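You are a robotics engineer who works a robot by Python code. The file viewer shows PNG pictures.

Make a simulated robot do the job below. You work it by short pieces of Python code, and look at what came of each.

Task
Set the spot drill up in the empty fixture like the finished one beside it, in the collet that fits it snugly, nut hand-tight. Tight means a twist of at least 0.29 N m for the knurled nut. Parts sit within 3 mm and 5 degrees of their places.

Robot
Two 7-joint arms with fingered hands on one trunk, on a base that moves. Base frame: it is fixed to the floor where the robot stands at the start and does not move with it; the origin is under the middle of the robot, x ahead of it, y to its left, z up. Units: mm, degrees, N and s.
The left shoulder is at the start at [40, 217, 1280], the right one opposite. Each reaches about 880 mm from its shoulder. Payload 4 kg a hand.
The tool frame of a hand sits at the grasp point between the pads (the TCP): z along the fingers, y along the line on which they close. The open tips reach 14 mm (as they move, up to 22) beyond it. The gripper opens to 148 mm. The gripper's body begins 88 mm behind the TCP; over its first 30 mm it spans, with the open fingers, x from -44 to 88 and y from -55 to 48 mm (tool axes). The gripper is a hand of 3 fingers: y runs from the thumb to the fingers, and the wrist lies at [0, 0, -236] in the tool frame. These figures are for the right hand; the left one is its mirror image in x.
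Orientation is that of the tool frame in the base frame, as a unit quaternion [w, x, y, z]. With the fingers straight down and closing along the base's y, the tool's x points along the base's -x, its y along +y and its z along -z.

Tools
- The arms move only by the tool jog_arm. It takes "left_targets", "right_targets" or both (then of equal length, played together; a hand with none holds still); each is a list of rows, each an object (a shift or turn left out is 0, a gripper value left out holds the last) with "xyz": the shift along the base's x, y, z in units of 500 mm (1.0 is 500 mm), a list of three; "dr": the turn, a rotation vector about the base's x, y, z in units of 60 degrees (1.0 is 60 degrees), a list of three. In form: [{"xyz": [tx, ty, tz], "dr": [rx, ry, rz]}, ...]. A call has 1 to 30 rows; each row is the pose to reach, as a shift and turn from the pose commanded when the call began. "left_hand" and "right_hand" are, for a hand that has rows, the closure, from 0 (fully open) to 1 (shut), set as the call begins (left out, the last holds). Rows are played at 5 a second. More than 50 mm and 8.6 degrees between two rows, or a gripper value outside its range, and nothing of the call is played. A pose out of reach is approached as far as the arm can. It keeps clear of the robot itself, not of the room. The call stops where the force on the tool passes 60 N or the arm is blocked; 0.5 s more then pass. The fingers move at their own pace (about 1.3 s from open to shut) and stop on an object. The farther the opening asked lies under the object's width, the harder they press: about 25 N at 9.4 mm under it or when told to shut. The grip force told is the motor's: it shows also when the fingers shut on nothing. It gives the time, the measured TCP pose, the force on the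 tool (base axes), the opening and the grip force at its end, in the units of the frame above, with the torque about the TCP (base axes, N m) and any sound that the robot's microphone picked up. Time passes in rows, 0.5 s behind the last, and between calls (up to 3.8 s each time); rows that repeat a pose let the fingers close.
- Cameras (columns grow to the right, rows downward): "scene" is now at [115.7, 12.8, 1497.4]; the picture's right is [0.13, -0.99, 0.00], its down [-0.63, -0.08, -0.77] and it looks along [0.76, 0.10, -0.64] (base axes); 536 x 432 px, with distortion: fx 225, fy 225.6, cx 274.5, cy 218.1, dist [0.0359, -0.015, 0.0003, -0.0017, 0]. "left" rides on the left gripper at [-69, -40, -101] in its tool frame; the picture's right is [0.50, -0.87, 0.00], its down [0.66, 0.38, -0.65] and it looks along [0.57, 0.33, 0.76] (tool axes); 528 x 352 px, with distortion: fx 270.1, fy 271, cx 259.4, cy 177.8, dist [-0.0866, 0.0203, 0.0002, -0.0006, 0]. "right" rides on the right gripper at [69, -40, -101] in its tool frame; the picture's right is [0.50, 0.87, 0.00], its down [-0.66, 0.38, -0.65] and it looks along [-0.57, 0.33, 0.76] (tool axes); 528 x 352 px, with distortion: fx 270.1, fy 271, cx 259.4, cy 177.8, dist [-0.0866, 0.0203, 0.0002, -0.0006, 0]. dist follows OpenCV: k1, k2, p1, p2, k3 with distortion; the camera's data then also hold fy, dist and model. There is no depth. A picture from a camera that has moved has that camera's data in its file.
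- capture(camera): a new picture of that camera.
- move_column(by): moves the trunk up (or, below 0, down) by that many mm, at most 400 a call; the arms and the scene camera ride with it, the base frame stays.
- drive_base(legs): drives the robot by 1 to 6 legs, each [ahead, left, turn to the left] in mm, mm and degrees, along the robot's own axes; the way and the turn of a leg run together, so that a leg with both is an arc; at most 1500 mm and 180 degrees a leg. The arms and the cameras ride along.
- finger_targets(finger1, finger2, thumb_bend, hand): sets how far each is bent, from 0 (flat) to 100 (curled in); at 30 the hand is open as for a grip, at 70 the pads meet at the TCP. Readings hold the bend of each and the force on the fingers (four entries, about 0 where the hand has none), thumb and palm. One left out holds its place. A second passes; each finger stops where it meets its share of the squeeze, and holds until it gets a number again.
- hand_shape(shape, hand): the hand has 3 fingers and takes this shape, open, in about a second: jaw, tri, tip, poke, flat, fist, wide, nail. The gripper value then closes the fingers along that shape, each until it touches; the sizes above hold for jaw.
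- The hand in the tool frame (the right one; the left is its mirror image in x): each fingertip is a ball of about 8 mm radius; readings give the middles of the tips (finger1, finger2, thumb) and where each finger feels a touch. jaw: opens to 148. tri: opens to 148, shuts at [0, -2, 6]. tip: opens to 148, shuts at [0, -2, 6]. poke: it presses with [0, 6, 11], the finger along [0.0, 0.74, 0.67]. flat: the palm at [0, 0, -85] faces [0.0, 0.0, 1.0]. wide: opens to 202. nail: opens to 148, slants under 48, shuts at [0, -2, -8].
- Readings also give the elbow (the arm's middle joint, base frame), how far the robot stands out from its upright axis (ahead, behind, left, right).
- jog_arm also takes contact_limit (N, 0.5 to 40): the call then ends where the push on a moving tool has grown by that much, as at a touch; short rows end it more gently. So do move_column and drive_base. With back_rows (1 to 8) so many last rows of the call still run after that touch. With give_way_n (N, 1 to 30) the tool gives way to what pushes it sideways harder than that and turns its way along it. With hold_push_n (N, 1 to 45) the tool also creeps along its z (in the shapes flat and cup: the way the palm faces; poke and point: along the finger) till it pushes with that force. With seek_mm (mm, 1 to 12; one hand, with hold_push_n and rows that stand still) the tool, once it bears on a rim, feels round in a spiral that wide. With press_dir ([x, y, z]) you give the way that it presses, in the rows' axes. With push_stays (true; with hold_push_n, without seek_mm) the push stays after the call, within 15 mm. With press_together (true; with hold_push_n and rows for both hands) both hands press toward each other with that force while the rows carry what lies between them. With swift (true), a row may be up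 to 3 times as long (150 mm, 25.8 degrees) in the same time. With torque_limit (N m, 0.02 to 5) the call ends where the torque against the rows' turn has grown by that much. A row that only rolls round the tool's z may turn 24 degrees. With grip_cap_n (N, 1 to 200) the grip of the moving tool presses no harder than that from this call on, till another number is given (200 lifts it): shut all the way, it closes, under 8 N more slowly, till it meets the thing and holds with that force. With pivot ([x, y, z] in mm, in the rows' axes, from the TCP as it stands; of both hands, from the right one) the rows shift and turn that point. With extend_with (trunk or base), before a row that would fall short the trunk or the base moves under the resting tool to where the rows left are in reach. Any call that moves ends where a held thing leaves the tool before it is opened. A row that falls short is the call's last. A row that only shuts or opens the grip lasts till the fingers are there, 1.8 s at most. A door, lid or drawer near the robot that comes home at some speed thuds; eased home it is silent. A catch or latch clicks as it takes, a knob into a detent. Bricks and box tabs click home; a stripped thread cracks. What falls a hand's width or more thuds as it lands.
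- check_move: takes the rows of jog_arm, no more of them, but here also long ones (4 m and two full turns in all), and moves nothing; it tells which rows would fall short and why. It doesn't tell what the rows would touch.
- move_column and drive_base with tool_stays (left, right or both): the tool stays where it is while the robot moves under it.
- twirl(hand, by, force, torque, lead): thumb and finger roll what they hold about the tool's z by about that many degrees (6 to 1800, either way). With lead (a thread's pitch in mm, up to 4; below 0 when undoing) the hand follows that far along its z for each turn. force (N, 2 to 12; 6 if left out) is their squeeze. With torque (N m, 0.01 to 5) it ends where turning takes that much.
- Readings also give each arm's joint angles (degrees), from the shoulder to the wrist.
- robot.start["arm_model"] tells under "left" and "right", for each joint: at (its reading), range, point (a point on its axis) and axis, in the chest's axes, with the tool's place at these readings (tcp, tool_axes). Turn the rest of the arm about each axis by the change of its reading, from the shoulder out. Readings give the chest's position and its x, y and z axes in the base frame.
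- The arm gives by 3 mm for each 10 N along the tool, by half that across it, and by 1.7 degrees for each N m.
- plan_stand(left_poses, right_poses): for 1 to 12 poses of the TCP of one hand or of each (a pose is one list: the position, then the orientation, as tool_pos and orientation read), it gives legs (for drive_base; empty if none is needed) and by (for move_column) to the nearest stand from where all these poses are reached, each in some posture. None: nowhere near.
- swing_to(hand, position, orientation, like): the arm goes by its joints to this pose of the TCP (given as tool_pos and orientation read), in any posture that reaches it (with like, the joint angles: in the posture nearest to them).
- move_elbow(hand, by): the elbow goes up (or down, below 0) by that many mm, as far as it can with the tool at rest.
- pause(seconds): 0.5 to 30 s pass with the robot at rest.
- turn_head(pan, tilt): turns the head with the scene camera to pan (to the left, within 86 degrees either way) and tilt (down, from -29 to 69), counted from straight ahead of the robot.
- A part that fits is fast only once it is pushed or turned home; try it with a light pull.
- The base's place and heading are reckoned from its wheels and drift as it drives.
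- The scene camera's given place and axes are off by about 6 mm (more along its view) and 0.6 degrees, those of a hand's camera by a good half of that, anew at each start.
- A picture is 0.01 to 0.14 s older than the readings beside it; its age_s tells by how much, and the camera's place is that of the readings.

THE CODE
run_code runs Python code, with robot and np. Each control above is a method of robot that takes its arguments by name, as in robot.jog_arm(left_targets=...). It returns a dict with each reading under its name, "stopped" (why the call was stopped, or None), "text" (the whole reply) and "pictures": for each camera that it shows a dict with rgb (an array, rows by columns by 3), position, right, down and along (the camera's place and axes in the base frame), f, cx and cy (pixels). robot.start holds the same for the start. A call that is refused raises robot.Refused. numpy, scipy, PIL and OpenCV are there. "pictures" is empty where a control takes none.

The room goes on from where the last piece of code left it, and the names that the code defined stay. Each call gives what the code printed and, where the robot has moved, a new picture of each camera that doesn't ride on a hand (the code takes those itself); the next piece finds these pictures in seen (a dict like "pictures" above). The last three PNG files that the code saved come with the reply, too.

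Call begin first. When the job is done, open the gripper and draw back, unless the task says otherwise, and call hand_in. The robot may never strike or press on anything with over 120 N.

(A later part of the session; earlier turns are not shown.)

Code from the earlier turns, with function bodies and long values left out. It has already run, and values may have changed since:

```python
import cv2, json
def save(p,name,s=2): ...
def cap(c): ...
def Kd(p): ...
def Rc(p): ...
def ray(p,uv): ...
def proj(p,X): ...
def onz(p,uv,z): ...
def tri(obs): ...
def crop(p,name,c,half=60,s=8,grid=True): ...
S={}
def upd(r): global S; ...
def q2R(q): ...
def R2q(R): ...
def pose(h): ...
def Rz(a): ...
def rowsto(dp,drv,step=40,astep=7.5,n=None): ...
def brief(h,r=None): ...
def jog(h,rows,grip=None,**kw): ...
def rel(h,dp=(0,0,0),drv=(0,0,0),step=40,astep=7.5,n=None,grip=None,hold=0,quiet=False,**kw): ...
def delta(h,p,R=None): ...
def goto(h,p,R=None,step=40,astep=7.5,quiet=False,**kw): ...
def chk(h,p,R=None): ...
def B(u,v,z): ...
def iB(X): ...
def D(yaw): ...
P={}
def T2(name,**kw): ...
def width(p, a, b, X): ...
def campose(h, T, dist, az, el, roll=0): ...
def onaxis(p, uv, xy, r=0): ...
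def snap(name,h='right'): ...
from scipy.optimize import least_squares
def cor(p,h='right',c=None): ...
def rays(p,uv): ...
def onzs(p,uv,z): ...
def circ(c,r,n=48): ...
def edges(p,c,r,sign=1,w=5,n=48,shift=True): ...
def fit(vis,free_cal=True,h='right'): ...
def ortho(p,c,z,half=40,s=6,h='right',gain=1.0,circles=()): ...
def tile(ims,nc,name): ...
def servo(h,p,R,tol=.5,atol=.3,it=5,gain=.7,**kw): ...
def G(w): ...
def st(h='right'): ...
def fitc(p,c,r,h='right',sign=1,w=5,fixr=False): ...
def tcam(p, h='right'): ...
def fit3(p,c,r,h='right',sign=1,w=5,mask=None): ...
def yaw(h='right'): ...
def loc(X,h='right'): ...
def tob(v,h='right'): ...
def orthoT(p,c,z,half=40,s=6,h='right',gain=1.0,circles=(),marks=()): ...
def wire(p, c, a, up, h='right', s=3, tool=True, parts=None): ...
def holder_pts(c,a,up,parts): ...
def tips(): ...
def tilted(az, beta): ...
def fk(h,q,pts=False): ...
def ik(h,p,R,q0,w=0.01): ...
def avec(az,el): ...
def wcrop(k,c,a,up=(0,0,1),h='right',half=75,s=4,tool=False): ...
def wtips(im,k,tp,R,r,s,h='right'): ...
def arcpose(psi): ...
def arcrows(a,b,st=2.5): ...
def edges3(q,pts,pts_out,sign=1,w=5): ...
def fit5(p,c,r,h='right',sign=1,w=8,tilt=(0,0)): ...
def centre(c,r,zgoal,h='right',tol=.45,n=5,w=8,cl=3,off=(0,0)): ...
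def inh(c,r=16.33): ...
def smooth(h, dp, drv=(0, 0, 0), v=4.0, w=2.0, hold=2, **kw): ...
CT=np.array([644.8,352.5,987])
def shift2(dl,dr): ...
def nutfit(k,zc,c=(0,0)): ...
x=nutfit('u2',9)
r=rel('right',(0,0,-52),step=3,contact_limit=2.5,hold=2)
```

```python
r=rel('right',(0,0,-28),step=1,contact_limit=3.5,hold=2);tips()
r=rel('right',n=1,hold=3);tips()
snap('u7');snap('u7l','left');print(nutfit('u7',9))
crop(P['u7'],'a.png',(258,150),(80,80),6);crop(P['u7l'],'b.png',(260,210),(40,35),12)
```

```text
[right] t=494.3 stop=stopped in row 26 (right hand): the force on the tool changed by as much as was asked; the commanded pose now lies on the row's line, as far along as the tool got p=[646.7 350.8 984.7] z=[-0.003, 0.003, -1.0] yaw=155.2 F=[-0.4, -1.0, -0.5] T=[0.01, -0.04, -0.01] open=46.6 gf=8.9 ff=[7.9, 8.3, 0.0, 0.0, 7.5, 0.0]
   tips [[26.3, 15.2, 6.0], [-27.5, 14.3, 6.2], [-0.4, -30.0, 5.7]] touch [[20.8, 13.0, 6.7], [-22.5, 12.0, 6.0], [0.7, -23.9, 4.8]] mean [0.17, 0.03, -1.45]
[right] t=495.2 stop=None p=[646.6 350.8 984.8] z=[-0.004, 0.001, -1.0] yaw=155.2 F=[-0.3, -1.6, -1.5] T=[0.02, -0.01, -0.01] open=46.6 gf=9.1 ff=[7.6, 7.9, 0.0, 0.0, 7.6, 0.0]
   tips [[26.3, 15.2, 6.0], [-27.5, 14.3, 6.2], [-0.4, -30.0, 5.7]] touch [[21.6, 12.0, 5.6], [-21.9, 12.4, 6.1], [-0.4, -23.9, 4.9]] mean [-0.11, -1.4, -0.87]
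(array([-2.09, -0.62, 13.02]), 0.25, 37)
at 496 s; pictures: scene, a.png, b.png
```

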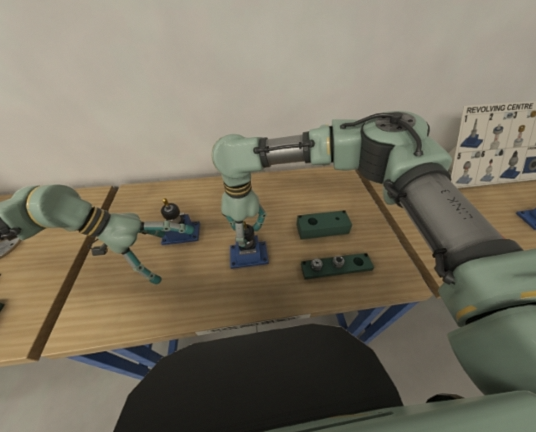

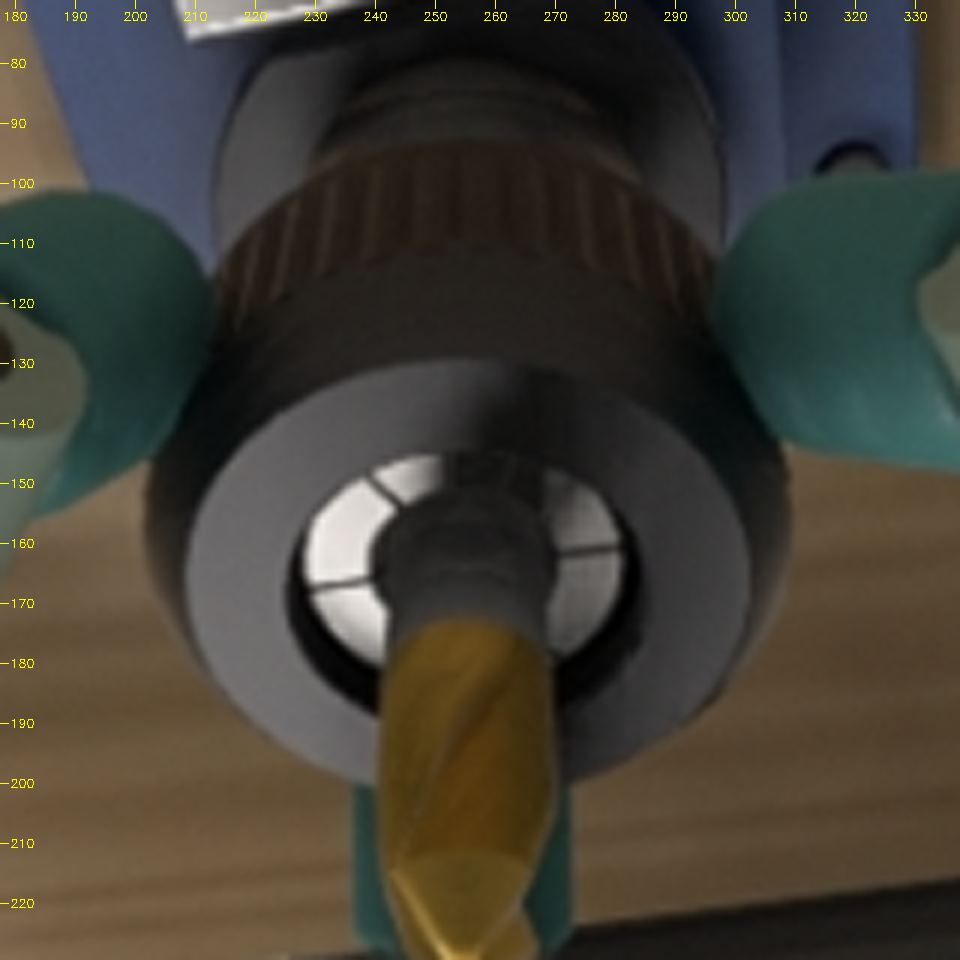

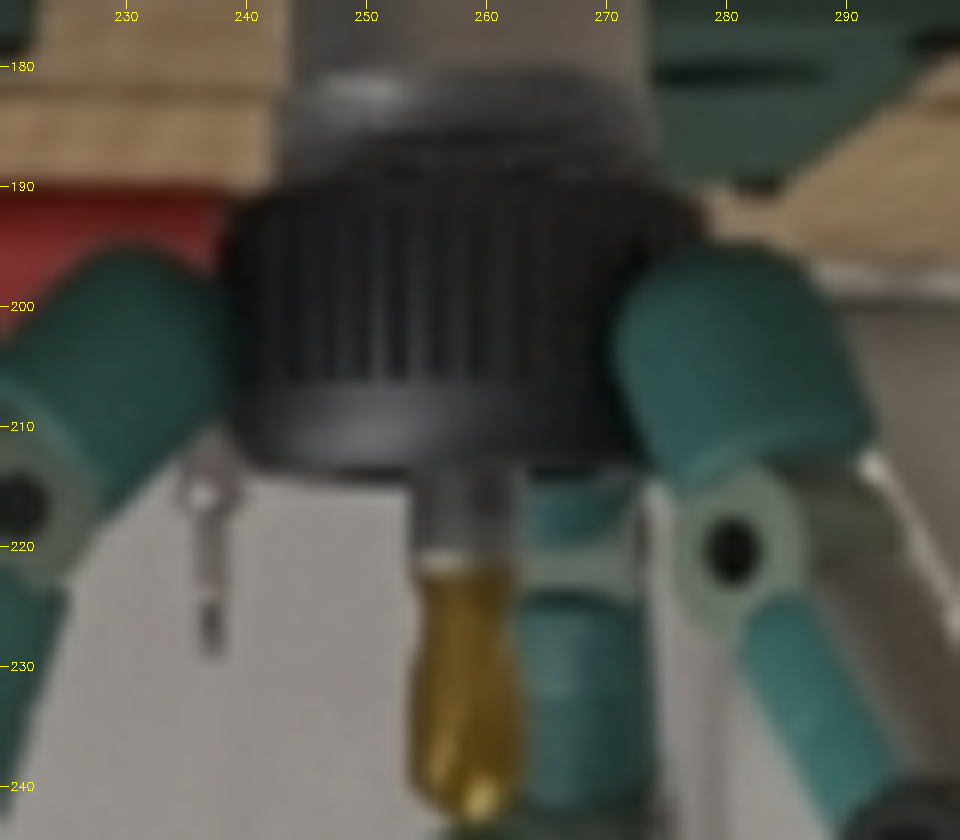

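```python
r=rel('right',n=1,hold=3,grip=G(66))
def topfit(k,zc,c=(0,0)):
    # outer edge of the nut's top face, far-side silhouette plus near chamfer edge
    q=dict(tcam(P[k]));q['rgb']=(255*(P[k]['rgb']/255.)**(1/2.0)).astype(np.uint8)
    E=edges(q,[c[0],c[1],zc],20.6,sign=-1,w=6,n=72);W=onzs(q,E,zc)
    s=least_squares(lambda y:np.linalg.norm(W[:,:2]-y[:2],axis=1)-20.6,[c[0],c[1]],loss='soft_l1',f_scale=.2)
    return s.x,round(float(np.std(s.fun)),2),len(E)
snap('v0');snap('v0l','left')
print(topfit('u4',9),topfit('u7',9),topfit('v0',8))
tile([orthoT(P[k],[0,0],8,35,8,gain=2,circles=[13.4,20.7]) for k in ('u7','v0')],2,'a.png');crop(P['v0l'],'b.png',(260,210),(40,35),12)
```

```text
[right] t=498.0 stop=None p=[646.7 351.1 984.4] z=[-0.004, 0.001, -1.0] yaw=155.2 F=[0.0, -0.7, 1.2] T=[0.0, 0.01, -0.02] open=65.3 gf=0.0 ff=[0.1, 0.0, 0.0, 0.0, 0.0, 0.1]
(array([-1.05,  0.03]), 0.22, 62) (array([-1.46, -0.04]), 0.28, 53) (array([-0.67,  0.6 ]), 0.14, 51)
at 499 s; pictures: scene, a.png, b.png
```

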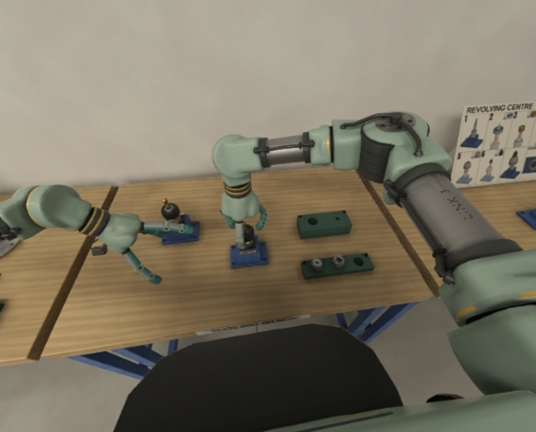

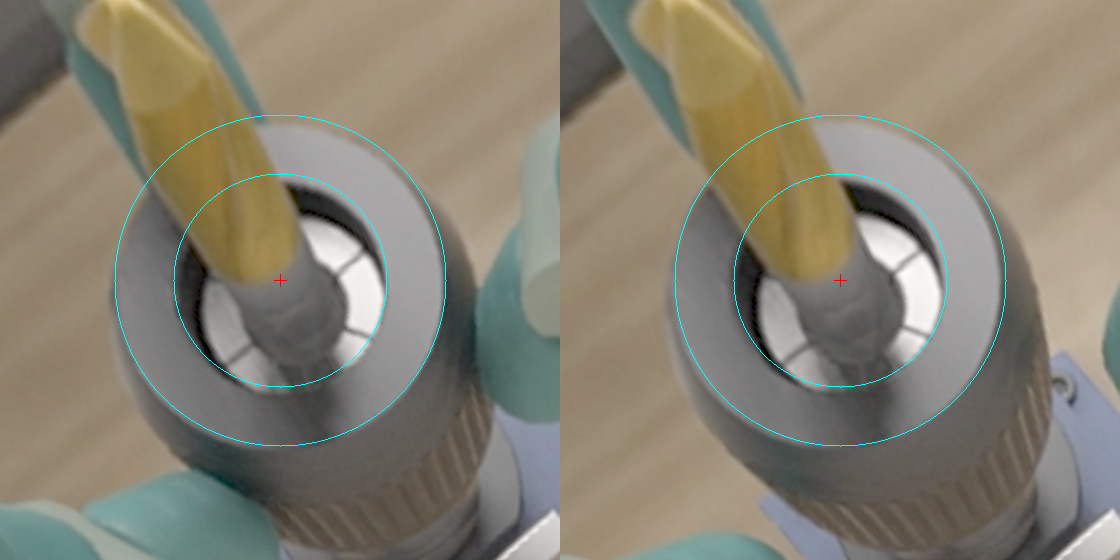

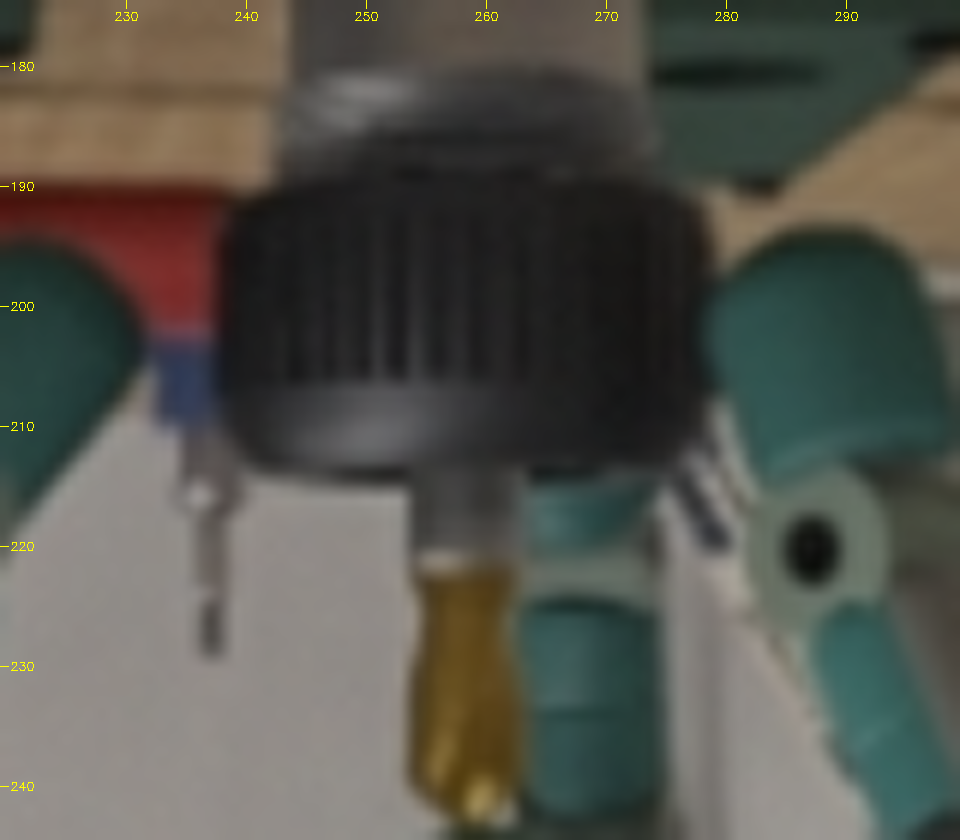

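```python
r=rel('right',tob([-0.5,0.5,0]),hold=1,quiet=True)
r=rel('right',n=1,hold=4,grip=G(38),grip_cap_n=9);tips()
def nuth(k):
    # row of the nut's top edge in the left picture, left of the drill
    g=P[k]['rgb'].astype(float).mean(2)[200:222,243:251].mean(1);d=np.diff(g);i=int(d.argmax())
    w=np.clip(d[max(0,i-1):i+2],0,None);return round(200.5+float((np.arange(max(0,i-1),i+2)*w).sum()/w.sum()),2)
print(nuth('v0l'))
for i in range(2):
    r=rel('right',(0,0,0),(0,0,-90),astep=6,hold=2,hold_push_n=3,torque_limit=0.15);tips();print(r['text'].split('\n')[-2:])
    snap('tl','left');print(nuth('tl'))
    if r['stopped']:break
snap('t')
crop(P['t'],'a.png',(258,150),(80,80),6);crop(P['tl'],'b.png',(260,210),(40,35),12)
```

```text
[right] t=501.6 stop=None p=[646.  351.7 984. ] z=[-0.005, 0.003, -1.0] yaw=155.3 F=[-1.0, -1.3, 0.0] T=[0.02, 0.0, 0.03] open=47.1 gf=8.7 ff=[7.2, 7.7, 0.0, 0.1, 6.3, 0.0]
   tips [[25.9, 15.5, 5.1], [-27.1, 15.8, 6.0], [0.2, -29.5, 5.1]] touch [[20.4, 12.1, 5.5], [-22.0, 12.8, 5.5], [-0.1, -24.7, 4.8]] mean [-0.7, -0.65, 0.13]
215.04
[right] t=505.2 stop=None p=[646.4 351.3 982.8] z=[0.002, -0.003, -1.0] yaw=65.3 F=[-1.2, -2.7, 3.2] T=[-0.03, 0.02, 0.06] open=47.2 gf=8.6 ff=[8.8, 7.8, 0.0, 0.0, 7.0, 0.0]
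   tips [[25.9, 15.5, 5.1], [-26.8, 16.2, 4.2], [0.2, -29.5, 5.1]] touch [[21.8, 13.5, 4.8], [-22.3, 13.2, 5.1], [0.4, -24.5, 5.2]] mean [-1.88, -1.88, 3.29]
['chest axes: [[0.9607, 0.2776, -0.004], [-0.2776, 0.9607, -0.0013], [0.0035, 0.0024, 1.0]]', 'head pan, tilt: [-8.0, 47.9]']
214.59
[right] t=509.4 stop=None p=[645.9 351.6 983. ] z=[0.001, -0.006, -1.0] yaw=-24.8 F=[-3.1, -0.8, 2.9] T=[-0.04, 0.03, 0.08] open=48.0 gf=8.7 ff=[8.3, 7.0, 0.0, 0.0, 7.4, 0.0]
   tips [[25.9, 15.5, 5.1], [-25.6, 14.1, 4.8], [-0.1, -31.3, 4.5]] touch [[21.6, 12.0, 4.3], [-21.4, 11.8, 4.4], [-0.4, -25.7, 5.5]] mean [-3.58, -1.2, 2.08]
['chest axes: [[0.9607, 0.2777, -0.0038], [-0.2777, 0.9607, -0.0017], [0.0031, 0.0027, 1.0]]', 'head pan, tilt: [-8.0, 47.9]']
208.41
at 510 s; pictures: scene, a.png, b.png
```

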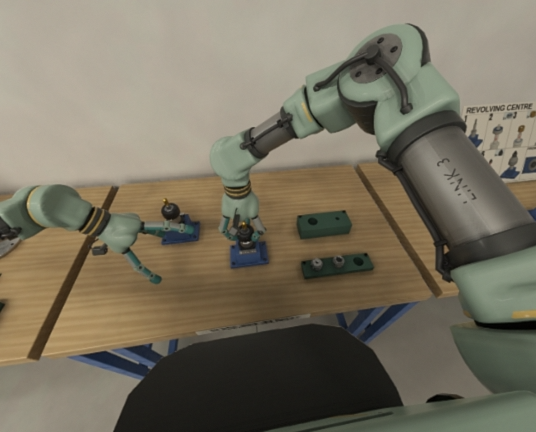

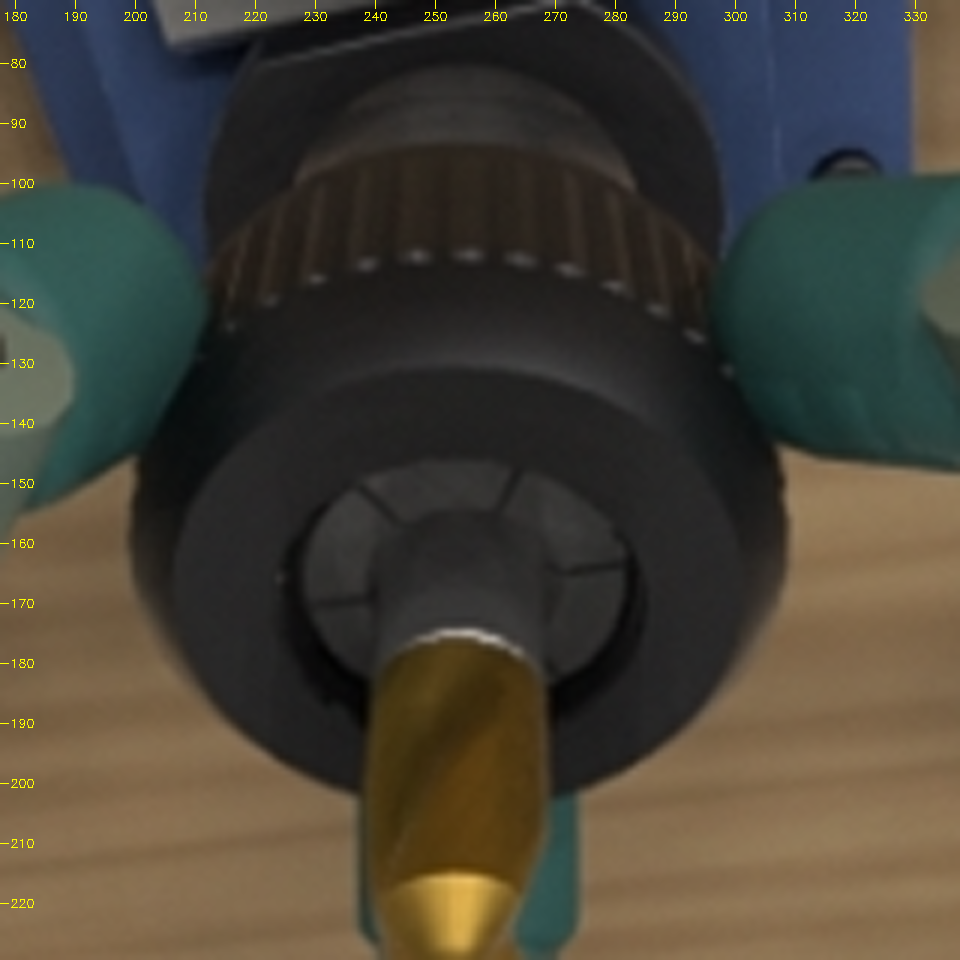

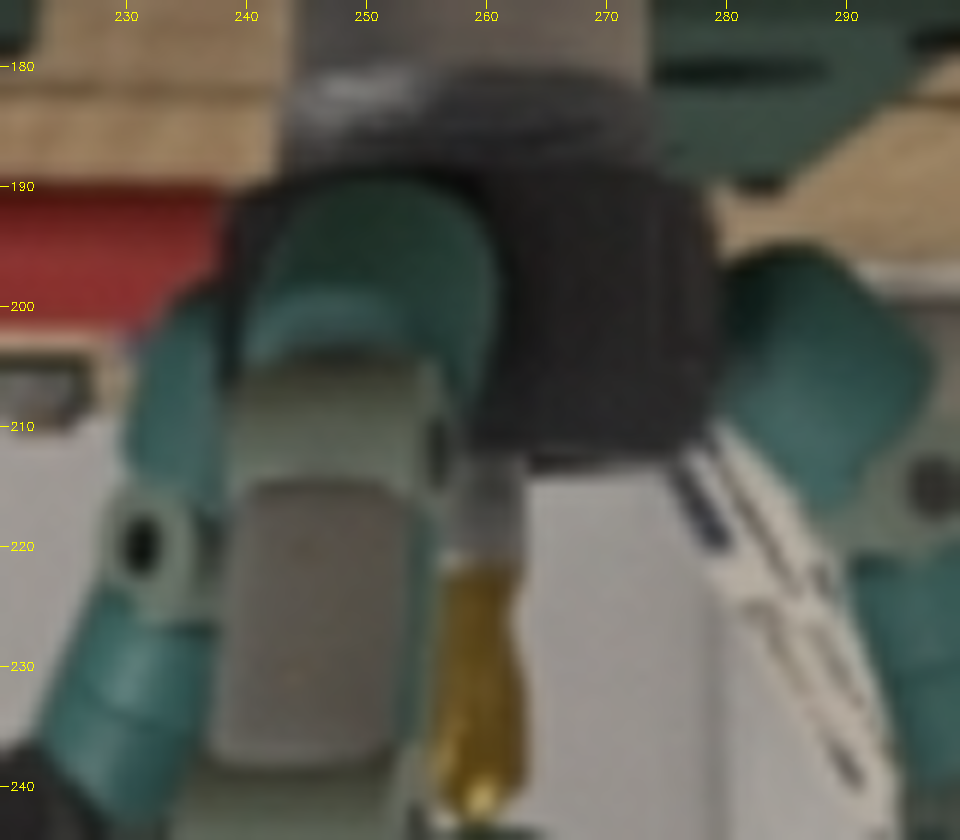

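```python
def back(ang):
    r=rel('right',n=1,hold=2,grip=G(66),quiet=True)
    assert S['right_opening']>60
    r=rel('right',(0,0,0),(0,0,ang),astep=8,hold=1,quiet=True)
    snap('tl','left');print('nut top row',nuth('tl'),'yaw',round(yaw(),1),'pos',pose('right')[0],r['stopped'])
def stroke(ang=-180,cap=9,tl=0.15,astep=7):
    r=rel('right',n=1,hold=4,grip=G(38),grip_cap_n=cap,quiet=True)
    r=rel('right',(0,0,0),(0,0,ang),astep=astep,hold=2,hold_push_n=3,torque_limit=tl);print('   mean',S['right_mean force'],S['right_fingertips'])
    return r
r=rel('right',(-1.2,-.4,0),hold=3);tips()
for i in range(4):
    back(155-yaw())
    r=stroke()
    if r['stopped']: print(r['text']);break
snap('t');snap('tl','left')
crop(P['t'],'a.png',(258,150),(80,80),6);crop(P['tl'],'b.png',(260,210),(40,35),12)
```

```text
[right] t=511.2 stop=None p=[645.6 351.5 983. ] z=[0.003, -0.005, -1.0] yaw=-24.8 F=[-1.7, -1.6, 3.7] T=[-0.07, -0.03, 0.06] open=48.0 gf=9.0 ff=[7.5, 7.1, 0.1, 0.0, 7.9, 0.0]
   tips [[25.9, 15.5, 5.1], [-26.8, 15.1, 5.1], [1.1, -30.2, 4.3]] touch [[21.1, 12.4, 5.1], [-21.4, 12.3, 5.3], [-0.7, -25.7, 5.1]] mean [-2.52, -1.1, 2.75]
nut top row 214.44 yaw 155.0 pos [644.6 350.5 980.8] None
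[right] t=526.5 stop=None p=[645.7 351.5 978.4] z=[0.001, -0.004, -1.0] yaw=-24.8 F=[1.4, 3.1, 3.4] T=[0.02, -0.01, 0.08] open=48.3 gf=9.3 ff=[6.7, 6.9, 0.0, 0.0, 6.1, 0.0]
   mean [1.92, 2.32, 3.1] [[25.4, 15.0, 4.8], [-26.6, 15.4, 4.6], [-0.6, -31.0, 5.6]]
nut top row 213.86 yaw 154.8 pos [644.3 349.  979.8] None
[right] t=542.2 stop=None p=[645.4 350.1 976.8] z=[0.003, -0.007, -1.0] yaw=-25.2 F=[2.6, -0.3, 3.6] T=[0.0, 0.02, 0.04] open=45.3 gf=8.9 ff=[9.3, 8.9, 0.1, 0.0, 9.4, 0.0]
   mean [2.35, 0.17, 2.49] [[26.3, 15.3, 5.7], [-25.7, 14.5, 4.8], [-0.5, -29.6, 6.1]]
nut top row 213.31 yaw 155.0 pos [644.2 350.6 975.5] None
[right] t=557.9 stop=None p=[645.5 349.9 974.5] z=[-0.001, -0.006, -1.0] yaw=-24.7 F=[1.7, -0.3, 3.8] T=[-0.03, -0.03, 0.04] open=44.0 gf=9.3 ff=[9.0, 9.0, 0.1, 0.0, 10.1, 0.1]
   mean [2.14, 0.32, 2.74] [[27.2, 15.5, 5.7], [-26.7, 14.8, 5.9], [0.3, -29.6, 5.5]]
nut top row 212.79 yaw 154.7 pos [644.8 350.  972.6] None
[right] t=572.4 stop=None p=[645.7 350.8 971.1] z=[0.001, -0.006, -1.0] yaw=-25.2 F=[2.3, 2.4, 3.6] T=[0.03, -0.05, 0.03] open=48.8 gf=8.9 ff=[7.4, 6.7, 0.1, 0.1, 6.2, 0.0]
   mean [1.99, 2.46, 2.44] [[25.5, 15.2, 5.4], [-25.8, 15.5, 5.2], [-0.2, -30.8, 5.1]]
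at 573 s; pictures: scene, a.png, b.png
```

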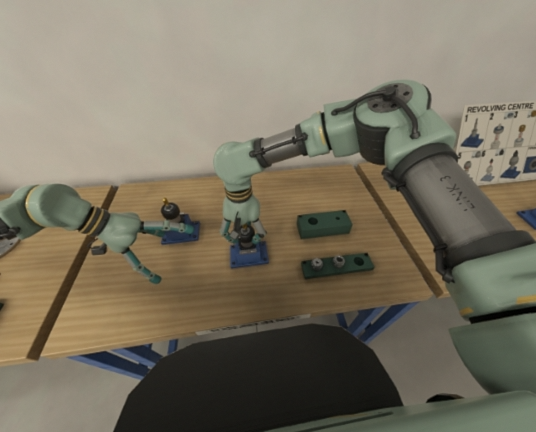

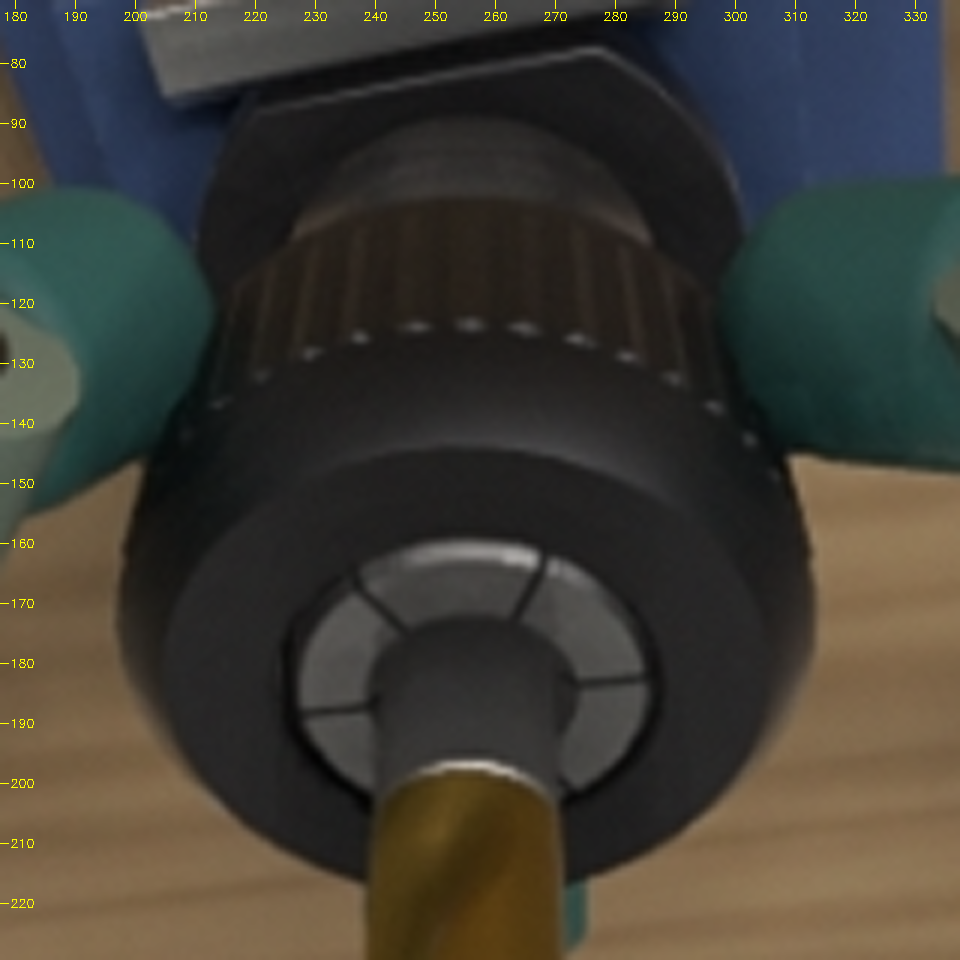

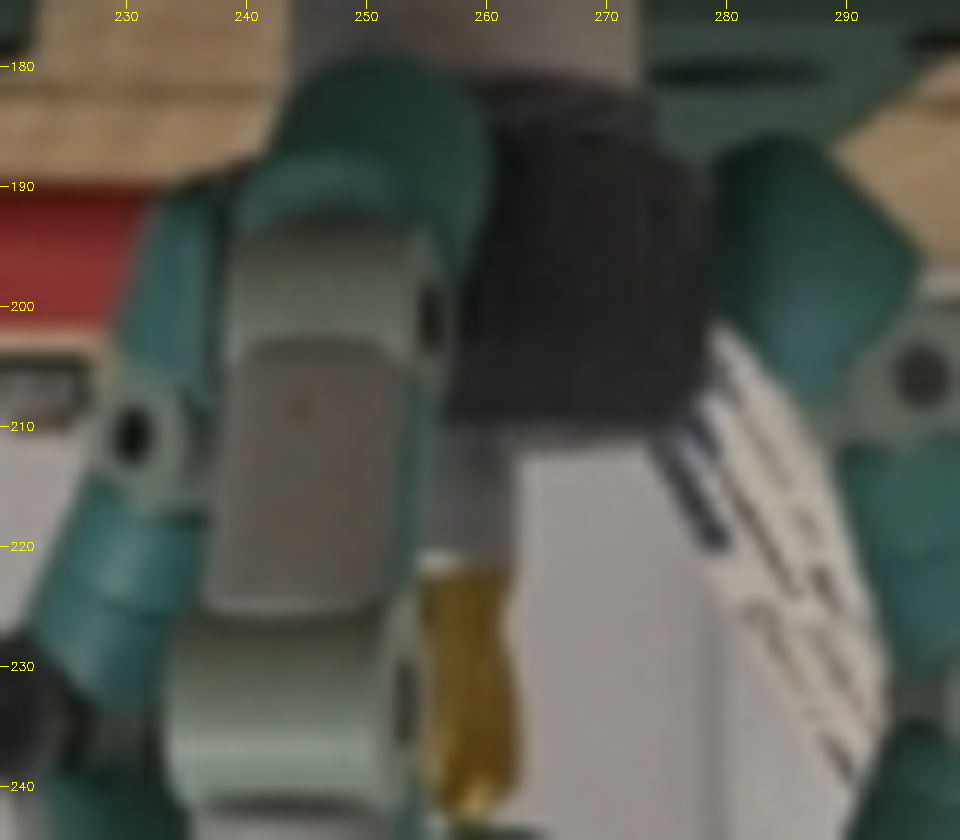

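```python
def back(ang,z=980.5,dxy=(0,0)):
    r=rel('right',n=1,hold=2,grip=G(66),quiet=True)
    assert S['right_opening']>60
    r=rel('right',(dxy[0],dxy[1],z-pose('right')[0][2]),(0,0,ang),astep=8,hold=1,quiet=True)
    snap('tl','left');print('nut top row',nuth('tl'),'yaw',round(yaw(),1),'pos',pose('right')[0],r['stopped'])
dxy=(0.7,0.7)
for i in range(4):
    back(155-yaw(),dxy=dxy);dxy=(0,0)
    r=stroke(astep=6.5)
    if r['stopped']: print(r['text']);break
snap('t');snap('tl','left')
crop(P['t'],'a.png',(258,150),(80,80),6);crop(P['tl'],'b.png',(260,210),(40,35),12)
```

```text
nut top row 212.2 yaw 155.0 pos [645.  350.5 976.3] None
[right] t=589.6 stop=None p=[646.  351.1 976.3] z=[0.002, -0.009, -1.0] yaw=-24.7 F=[1.0, -0.8, 3.3] T=[-0.01, -0.01, 0.07] open=47.2 gf=9.3 ff=[6.5, 8.2, 0.1, 0.0, 7.8, 0.0]
   mean [-0.01, -1.02, 2.51] [[27.6, 14.7, 4.3], [-25.9, 14.6, 5.0], [0.0, -29.6, 4.5]]
nut top row 211.39 yaw 154.9 pos [645.2 350.4 980.3] None
[right] t=600.7 stop=stopped in row 7 (right hand): the torque grew by the amount asked; the commanded pose is now the measured one p=[645.6 350.9 978.8] z=[-0.002, 0.001, -1.0] yaw=114.0 F=[-0.2, -1.6, 0.7] T=[-0.02, 0.04, 0.1] open=49.2 gf=8.5 ff=[6.7, 7.5, 0.1, 0.1, 5.5, 0.0]
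   mean [-0.99, -0.59, -0.14] [[27.1, 16.0, 5.9], [-27.3, 16.6, 4.9], [0.6, -30.2, 5.5]]
time: 600.7
left_tool_pos: [571.2, 539.5, 983.1]
left_orientation: [0.242, 0.895, -0.309, 0.213]
left_force: [0.5, 1.0, -1.3]
left_ft_torque: [-0.01, 0.0, -0.02]
left_opening: 147.8
left_grasp_force: 0.1
left_shape: jaw
left_bend: [30.0, 30.0, 30.0]
left_finger forces: [0.0, 0.0, 0.1, 0.0, 0.0, 0.0]
left_fingertips: [[-71.5, 42.0, 6.5], [71.5, 41.1, 4.6], [-0.4, -82.0, 5.4]]
left_joint angles: [78.0, 59.8, -90.6, 101.6, -86.0, 63.5, 49.2]
left_elbow: [252.5, 764.8, 1222.3]
right_tool_pos: [645.6, 350.9, 978.8]
right_orientation: [0.0, 0.839, -0.545, -0.001]
right_force: [-0.2, -1.6, 0.7]
right_ft_torque: [-0.02, 0.04, 0.1]
right_opening: 49.2
right_grasp_force: 8.5
right_shape: tri
right_bend: [58.0, 58.0, 57.0]
right_finger forces: [6.7, 7.5, 0.1, 0.1, 5.5, 0.0]
right_fingertips: [[27.1, 16.0, 5.9], [-27.3, 16.6, 4.9], [0.6, -30.2, 5.5]]
right_touch: [[22.0, 13.3, 5.7], [-22.3, 12.8, 4.6], [0.6, -23.7, 5.3]]
right_joint angles: [84.7, 10.3, -90.9, 85.8, 118.3, -106.2, -78.6]
right_elbow: [622.7, 70.4, 1229.8]
right joints allow a turn about the tool's z of: [290.0, -120.0]
trunk travel left (down, up): [-436.0, 70.0]
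robot x, y, heading: [165.8, 197.8, 15.9]
stands out: [579.0, 276.0, 587.0, 310.0]
chest position: [167.1, 203.3, 1265.3]
chest axes: [[0.9607, 0.2776, -0.0045], [-0.2776, 0.9607, -0.0015], [0.0039, 0.0027, 1.0]]
head pan, tilt: [-8.0, 47.9]
stopped in row 7 (right hand): the torque grew by the amount asked; the commanded pose is now the measured one
at 602 s; pictures: scene, a.png, b.png
```

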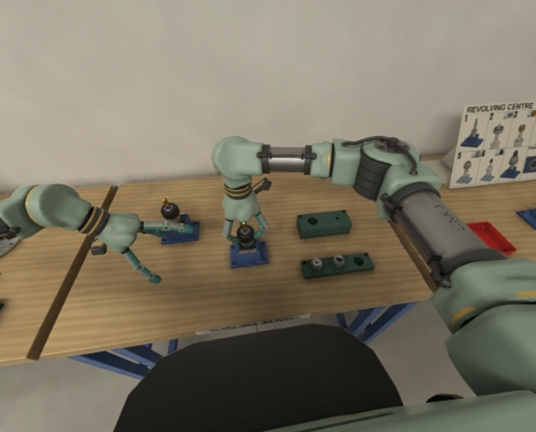

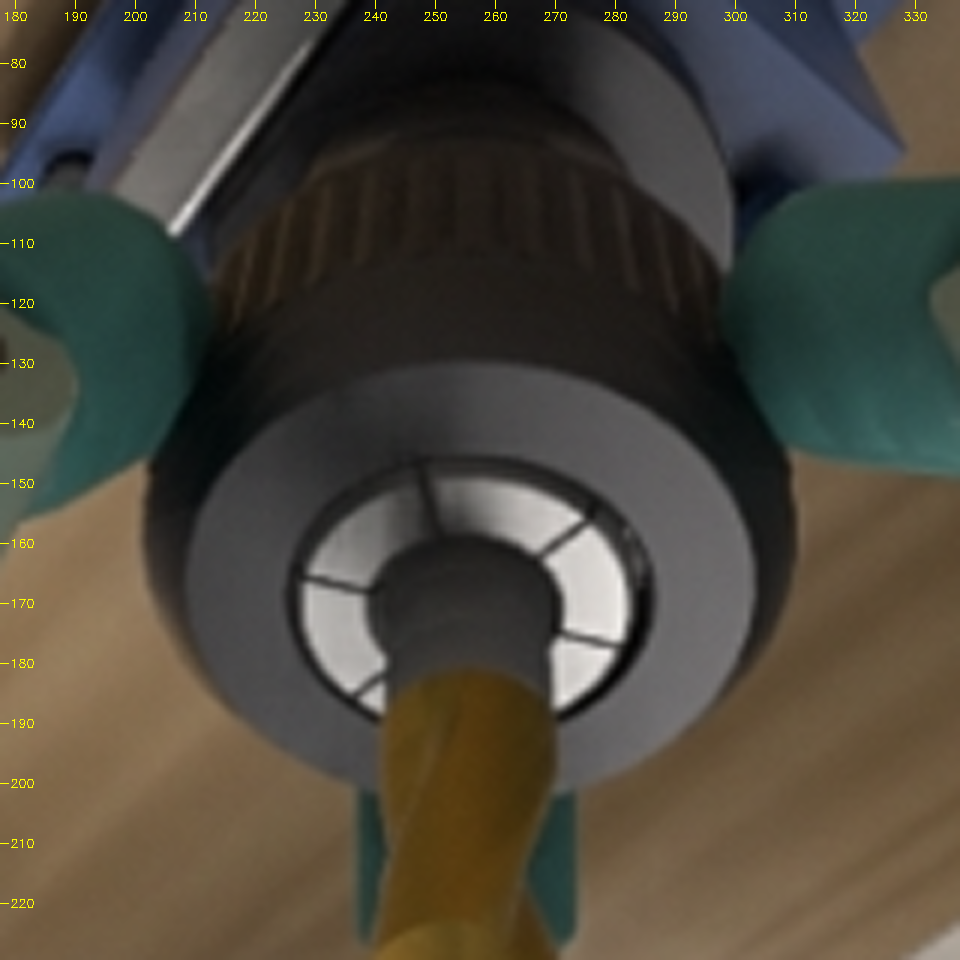

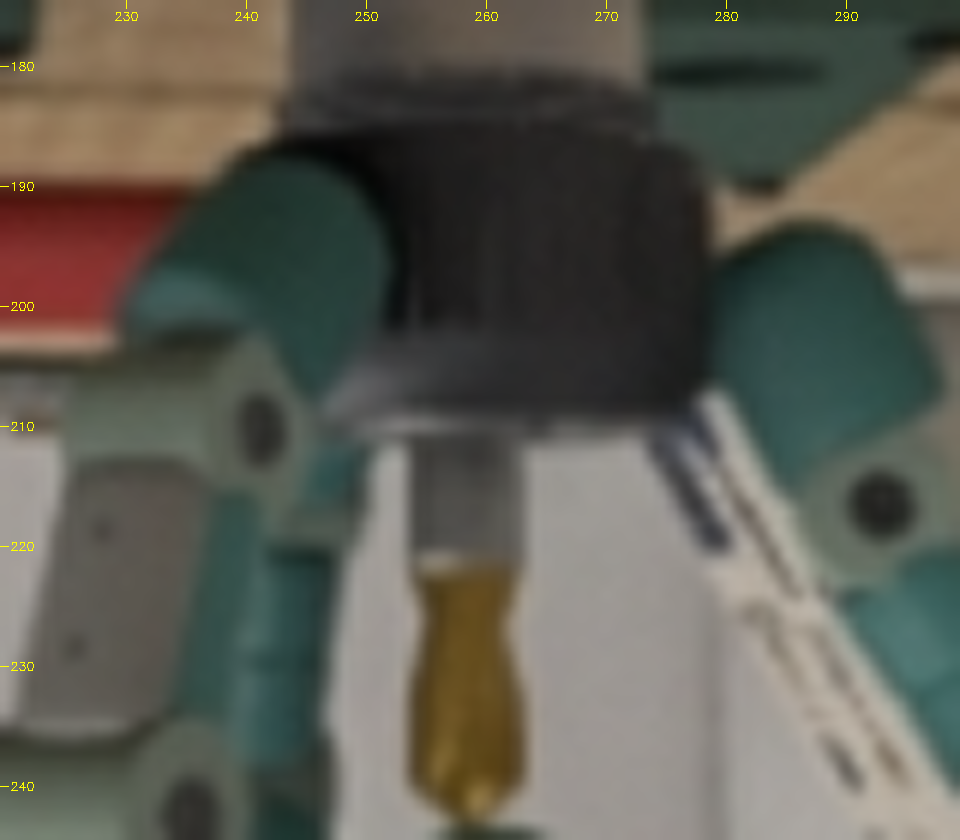

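```python
def tq(n=4):
    T=[]
    for i in range(n):
        upd(robot.pause(seconds=0.5));T.append(S['right_ft_torque'][2])
    return round(float(np.mean(T)),3)
r=rel('right',n=1,hold=4,grip=G(36),grip_cap_n=18);tips();print(tq())
snap('w0')
for i in range(8):
    r=rel('right',(0,0,0),(0,0,-4),n=4,hold=2,quiet=True,torque_limit=0.25)
    t=tq(3);print(i,'yaw',round(yaw(),1),'T',t,r['stopped'],S['right_finger forces'],S['right_fingertips'],S['right_mean force'], [l for l in r['text'].split('\n') if 'heard' in l])
    if t>0.36 or r['stopped']:break
snap('w1')
tile([orthoT(P[k],[0,0],0,40,7,gain=2) for k in ('w0','w1')],2,'a.png')
```

```text
[right] t=602.9 stop=None p=[645.6 350.8 978.6] z=[0.0, -0.0, -1.0] yaw=114.3 F=[-0.3, -1.6, 0.2] T=[-0.01, -0.02, 0.1] open=48.2 gf=18.1 ff=[14.2, 14.6, 0.1, 0.0, 12.8, 0.1]
   tips [[26.3, 15.8, 5.4], [-26.1, 14.9, 5.0], [0.4, -28.2, 5.0]] touch [[20.6, 13.0, 5.3], [-22.2, 11.8, 5.0], [-1.0, -23.9, 4.5]] mean [-0.45, -1.45, 0.72]
0.105
0 yaw 110.4 T 0.21 None [16.0, 14.8, 0.0, 0.1, 13.1, 0.0] [[26.3, 15.8, 5.4], [-26.5, 15.5, 5.4], [0.4, -28.2, 5.0]] [-0.47, -1.88, -0.24] []
1 yaw 106.5 T 0.247 None [15.8, 14.5, 0.0, 0.0, 13.1, 0.0] [[26.3, 15.8, 5.4], [-26.5, 15.5, 5.4], [0.1, -29.5, 5.1]] [0.41, -3.55, 0.18] []
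2 yaw 102.7 T 0.29 None [15.8, 15.1, 0.0, 0.0, 13.2, 0.0] [[26.3, 15.8, 5.4], [-26.5, 15.5, 5.4], [0.1, -29.5, 5.1]] [0.25, -0.43, 1.42] []
3 yaw 98.6 T 0.31 None [16.7, 14.7, 0.0, 0.0, 13.4, 0.0] [[26.3, 15.8, 5.4], [-26.5, 15.5, 5.4], [0.1, -29.5, 5.1]] [-0.14, -3.23, 0.98] []
4 yaw 94.5 T 0.367 None [17.1, 14.8, 0.0, 0.0, 13.5, 0.1] [[26.3, 15.8, 5.4], [-26.5, 15.5, 5.4], [0.3, -28.5, 4.3]] [-0.52, -3.46, 0.18] []
at 621 s; pictures: scene, a.png
```

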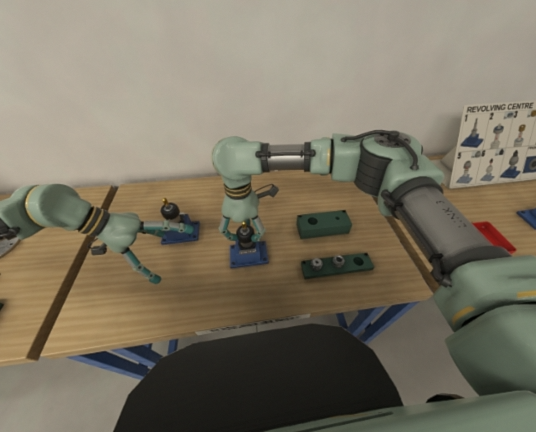

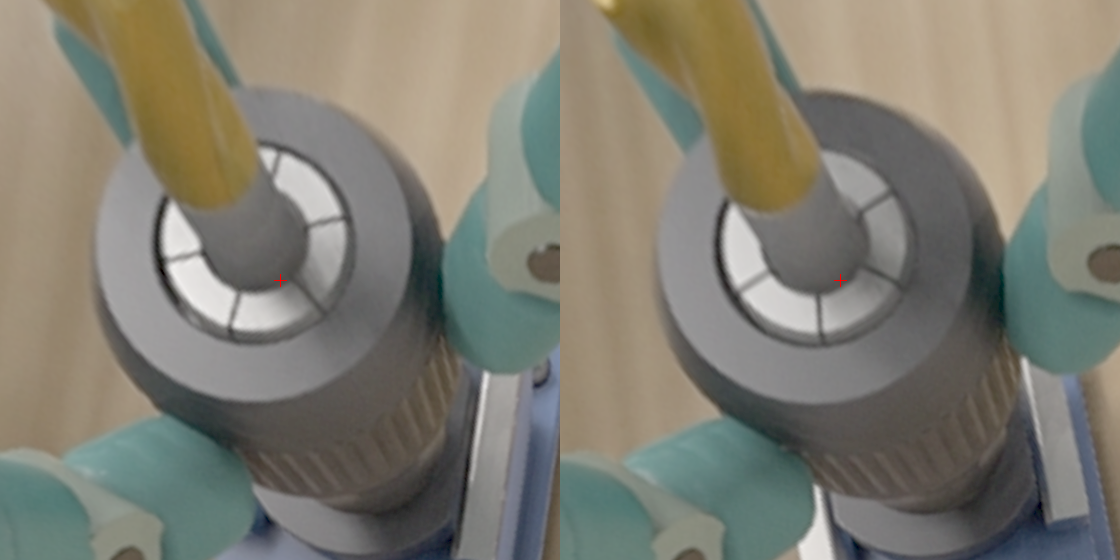

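```python
for i in range(4):
    r=rel('right',(0,0.4,0) if i==0 else (0,0,0),(0,0,-3),n=3,hold=2,quiet=True,torque_limit=0.25)
    t=tq(4);print(i,'yaw',round(yaw(),1),'T',t,r['stopped'],S['right_finger forces'],S['right_mean force'], [l for l in r['text'].split('\n') if 'heard' in l])
    if t>0.43 or r['stopped']:break
print('held torque',tq(8))
snap('w2')
r=rel('right',n=1,hold=4,grip=G(75));print('zero',tq(6))
snap('w3');snap('w3l','left');print(nuth('w3l'))
tile([orthoT(P[k],[0,0],0,40,6,gain=2) for k in ('w1','w2','w3')],3,'a.png');crop(P['w3l'],'b.png',(260,195),(50,55),8)
```

```text
0 yaw 91.6 T 0.38 None [16.8, 15.5, 0.0, 0.0, 14.3, 0.0] [-0.35, -1.47, 0.61] []
1 yaw 88.6 T 0.402 None [15.9, 14.5, 0.1, 0.1, 14.2, 0.0] [0.36, -1.53, 1.54] []
2 yaw 85.7 T 0.417 None [16.5, 15.1, 0.0, 0.0, 14.1, 0.1] [0.39, -1.72, 1.16] []
3 yaw 82.9 T 0.44 None [16.9, 15.5, 0.0, 0.0, 13.7, 0.1] [-0.27, -1.18, 1.26] []
held torque 0.445
[right] t=640.4 stop=None p=[646.2 351.5 978.6] z=[-0.002, -0.001, -1.0] yaw=82.0 F=[-0.1, 0.7, 0.0] T=[-0.01, 0.0, 0.02] open=74.8 gf=0.0 ff=[0.0, 0.0, 0.0, 0.1, 0.1, 0.0]
zero -0.0
211.29
at 645 s; pictures: scene, a.png, b.png
```

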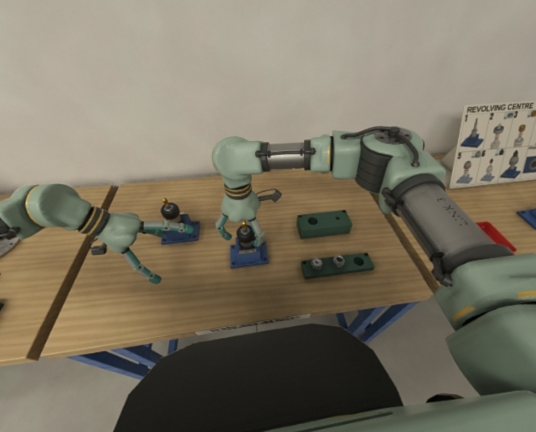

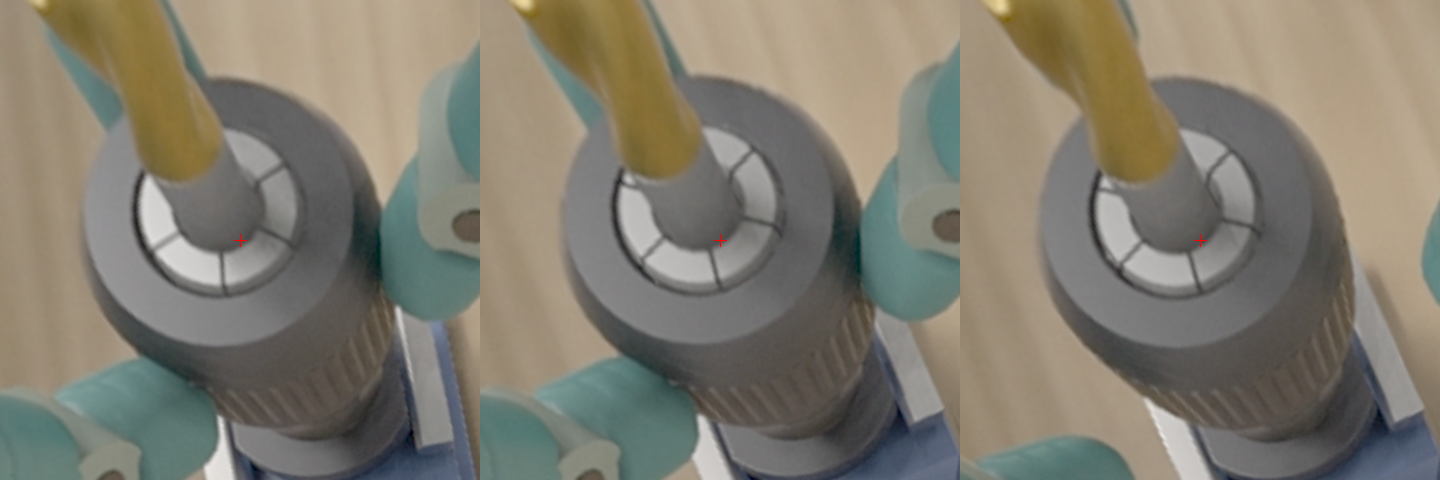

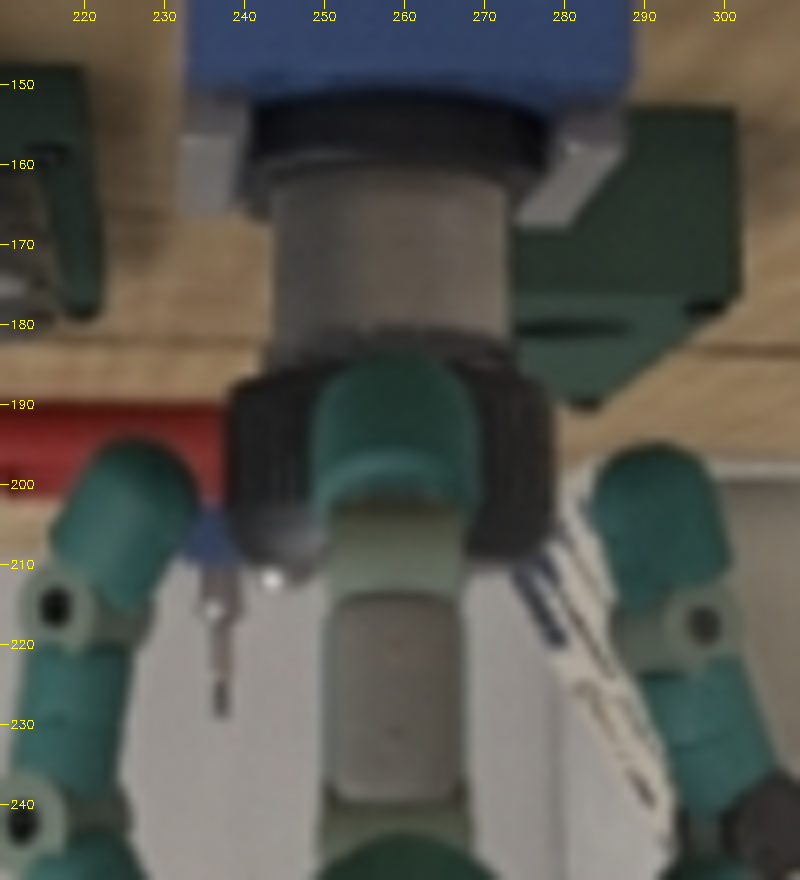

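```python
def tiprow(k):
    g=P[k]['rgb'].astype(float)[214:230,256:262].mean(1);yl=g[:,0]-g[:,2];d=np.diff(yl);i=int(d.argmax());w=np.clip(d[i-1:i+2],0,None);return round(214.5+float((np.arange(i-1,i+2)*w).sum()/w.sum()),2)
r=rel('right',(0,0,26),step=4,hold=1,contact_limit=3)
r=rel('right',(0,0,0),(0,0,72),astep=8,hold=1,grip=G(40))
snap('x0','left');print(tiprow('dr10l'),tiprow('x0'))
r=rel('right',n=1,hold=5,grip=G(3),grip_cap_n=5.5);tips()
for i in range(3):
    r=rel('right',(0,0,0.8),n=2,hold=3,contact_limit=3.5);print(S['right_mean force'])
    if r['stopped'] or S['right_mean force'][2]<-2.5:break
snap('x1','left')
r=rel('right',n=1,hold=3,grip=G(50))
snap('x2','left');print(tiprow('x2'))
tile([cv2.resize(P[k]['rgb'][145:250,215:305],None,fx=5,fy=5,interpolation=cv2.INTER_CUBIC) for k in ('x0','x1','x2')],3,'a.png')
```

```text
[right] t=646.4 stop=None p=[ 645.8  351.1 1005.6] z=[-0.002, -0.001, -1.0] yaw=82.0 F=[-0.1, -0.1, -0.2] T=[0.02, 0.0, -0.02] open=74.8 gf=0.0 ff=[0.0, 0.0, 0.1, 0.1, 0.0, 0.0]
[right] t=648.8 stop=None p=[ 646.6  351.9 1005.2] z=[-0.007, 0.004, -1.0] yaw=154.2 F=[0.1, -0.3, 0.4] T=[0.0, 0.03, -0.02] open=38.4 gf=0.2 ff=[0.0, 0.1, 0.0, 0.2, 0.1, 0.0]
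221.62 221.63
[right] t=651.4 stop=None p=[ 646.9  351.8 1004.9] z=[-0.007, 0.004, -1.0] yaw=154.1 F=[1.0, 0.2, 0.0] T=[-0.05, 0.01, -0.02] open=6.0 gf=4.2 ff=[4.3, 3.0, 0.1, 0.1, 4.3, 0.1]
   tips [[10.4, 6.9, 6.3], [-11.2, 6.0, 5.8], [0.4, -10.7, 6.0]] touch [[4.2, 4.6, 5.7], [-6.6, 4.4, 6.6], [0.0, -5.2, 5.7]] mean [0.46, 0.02, 0.21]
[right] t=652.6 stop=None p=[ 646.4  352.2 1006.2] z=[-0.007, 0.004, -1.0] yaw=154.1 F=[-0.3, 0.4, -0.2] T=[0.02, -0.03, 0.01] open=5.7 gf=3.6 ff=[3.7, 2.8, 0.0, 0.0, 4.2, 0.1]
[0.46, 0.27, -0.59]
[right] t=653.8 stop=None p=[ 646.4  352.2 1006.2] z=[-0.007, 0.004, -1.0] yaw=154.1 F=[-0.3, 0.8, 0.4] T=[0.02, -0.01, 0.02] open=5.7 gf=3.5 ff=[3.8, 2.8, 0.0, 0.1, 4.2, 0.0]
[0.18, 0.22, -0.18]
[right] t=655.0 stop=None p=[ 646.4  352.3 1006.2] z=[-0.007, 0.004, -1.0] yaw=154.1 F=[0.4, 1.2, 0.5] T=[-0.03, -0.02, -0.03] open=5.8 gf=4.2 ff=[3.8, 3.2, 0.0, 0.1, 4.3, 0.0]
[0.03, 0.6, 0.05]
[right] t=657.5 stop=None p=[ 646.6  352.2 1008.3] z=[-0.007, 0.004, -1.0] yaw=154.1 F=[0.6, -0.2, -0.2] T=[0.0, -0.01, 0.01] open=50.4 gf=0.0 ff=[0.0, 0.1, 0.1, 0.1, 0.0, 0.0]
221.62
at 658 s; pictures: scene, a.png
```

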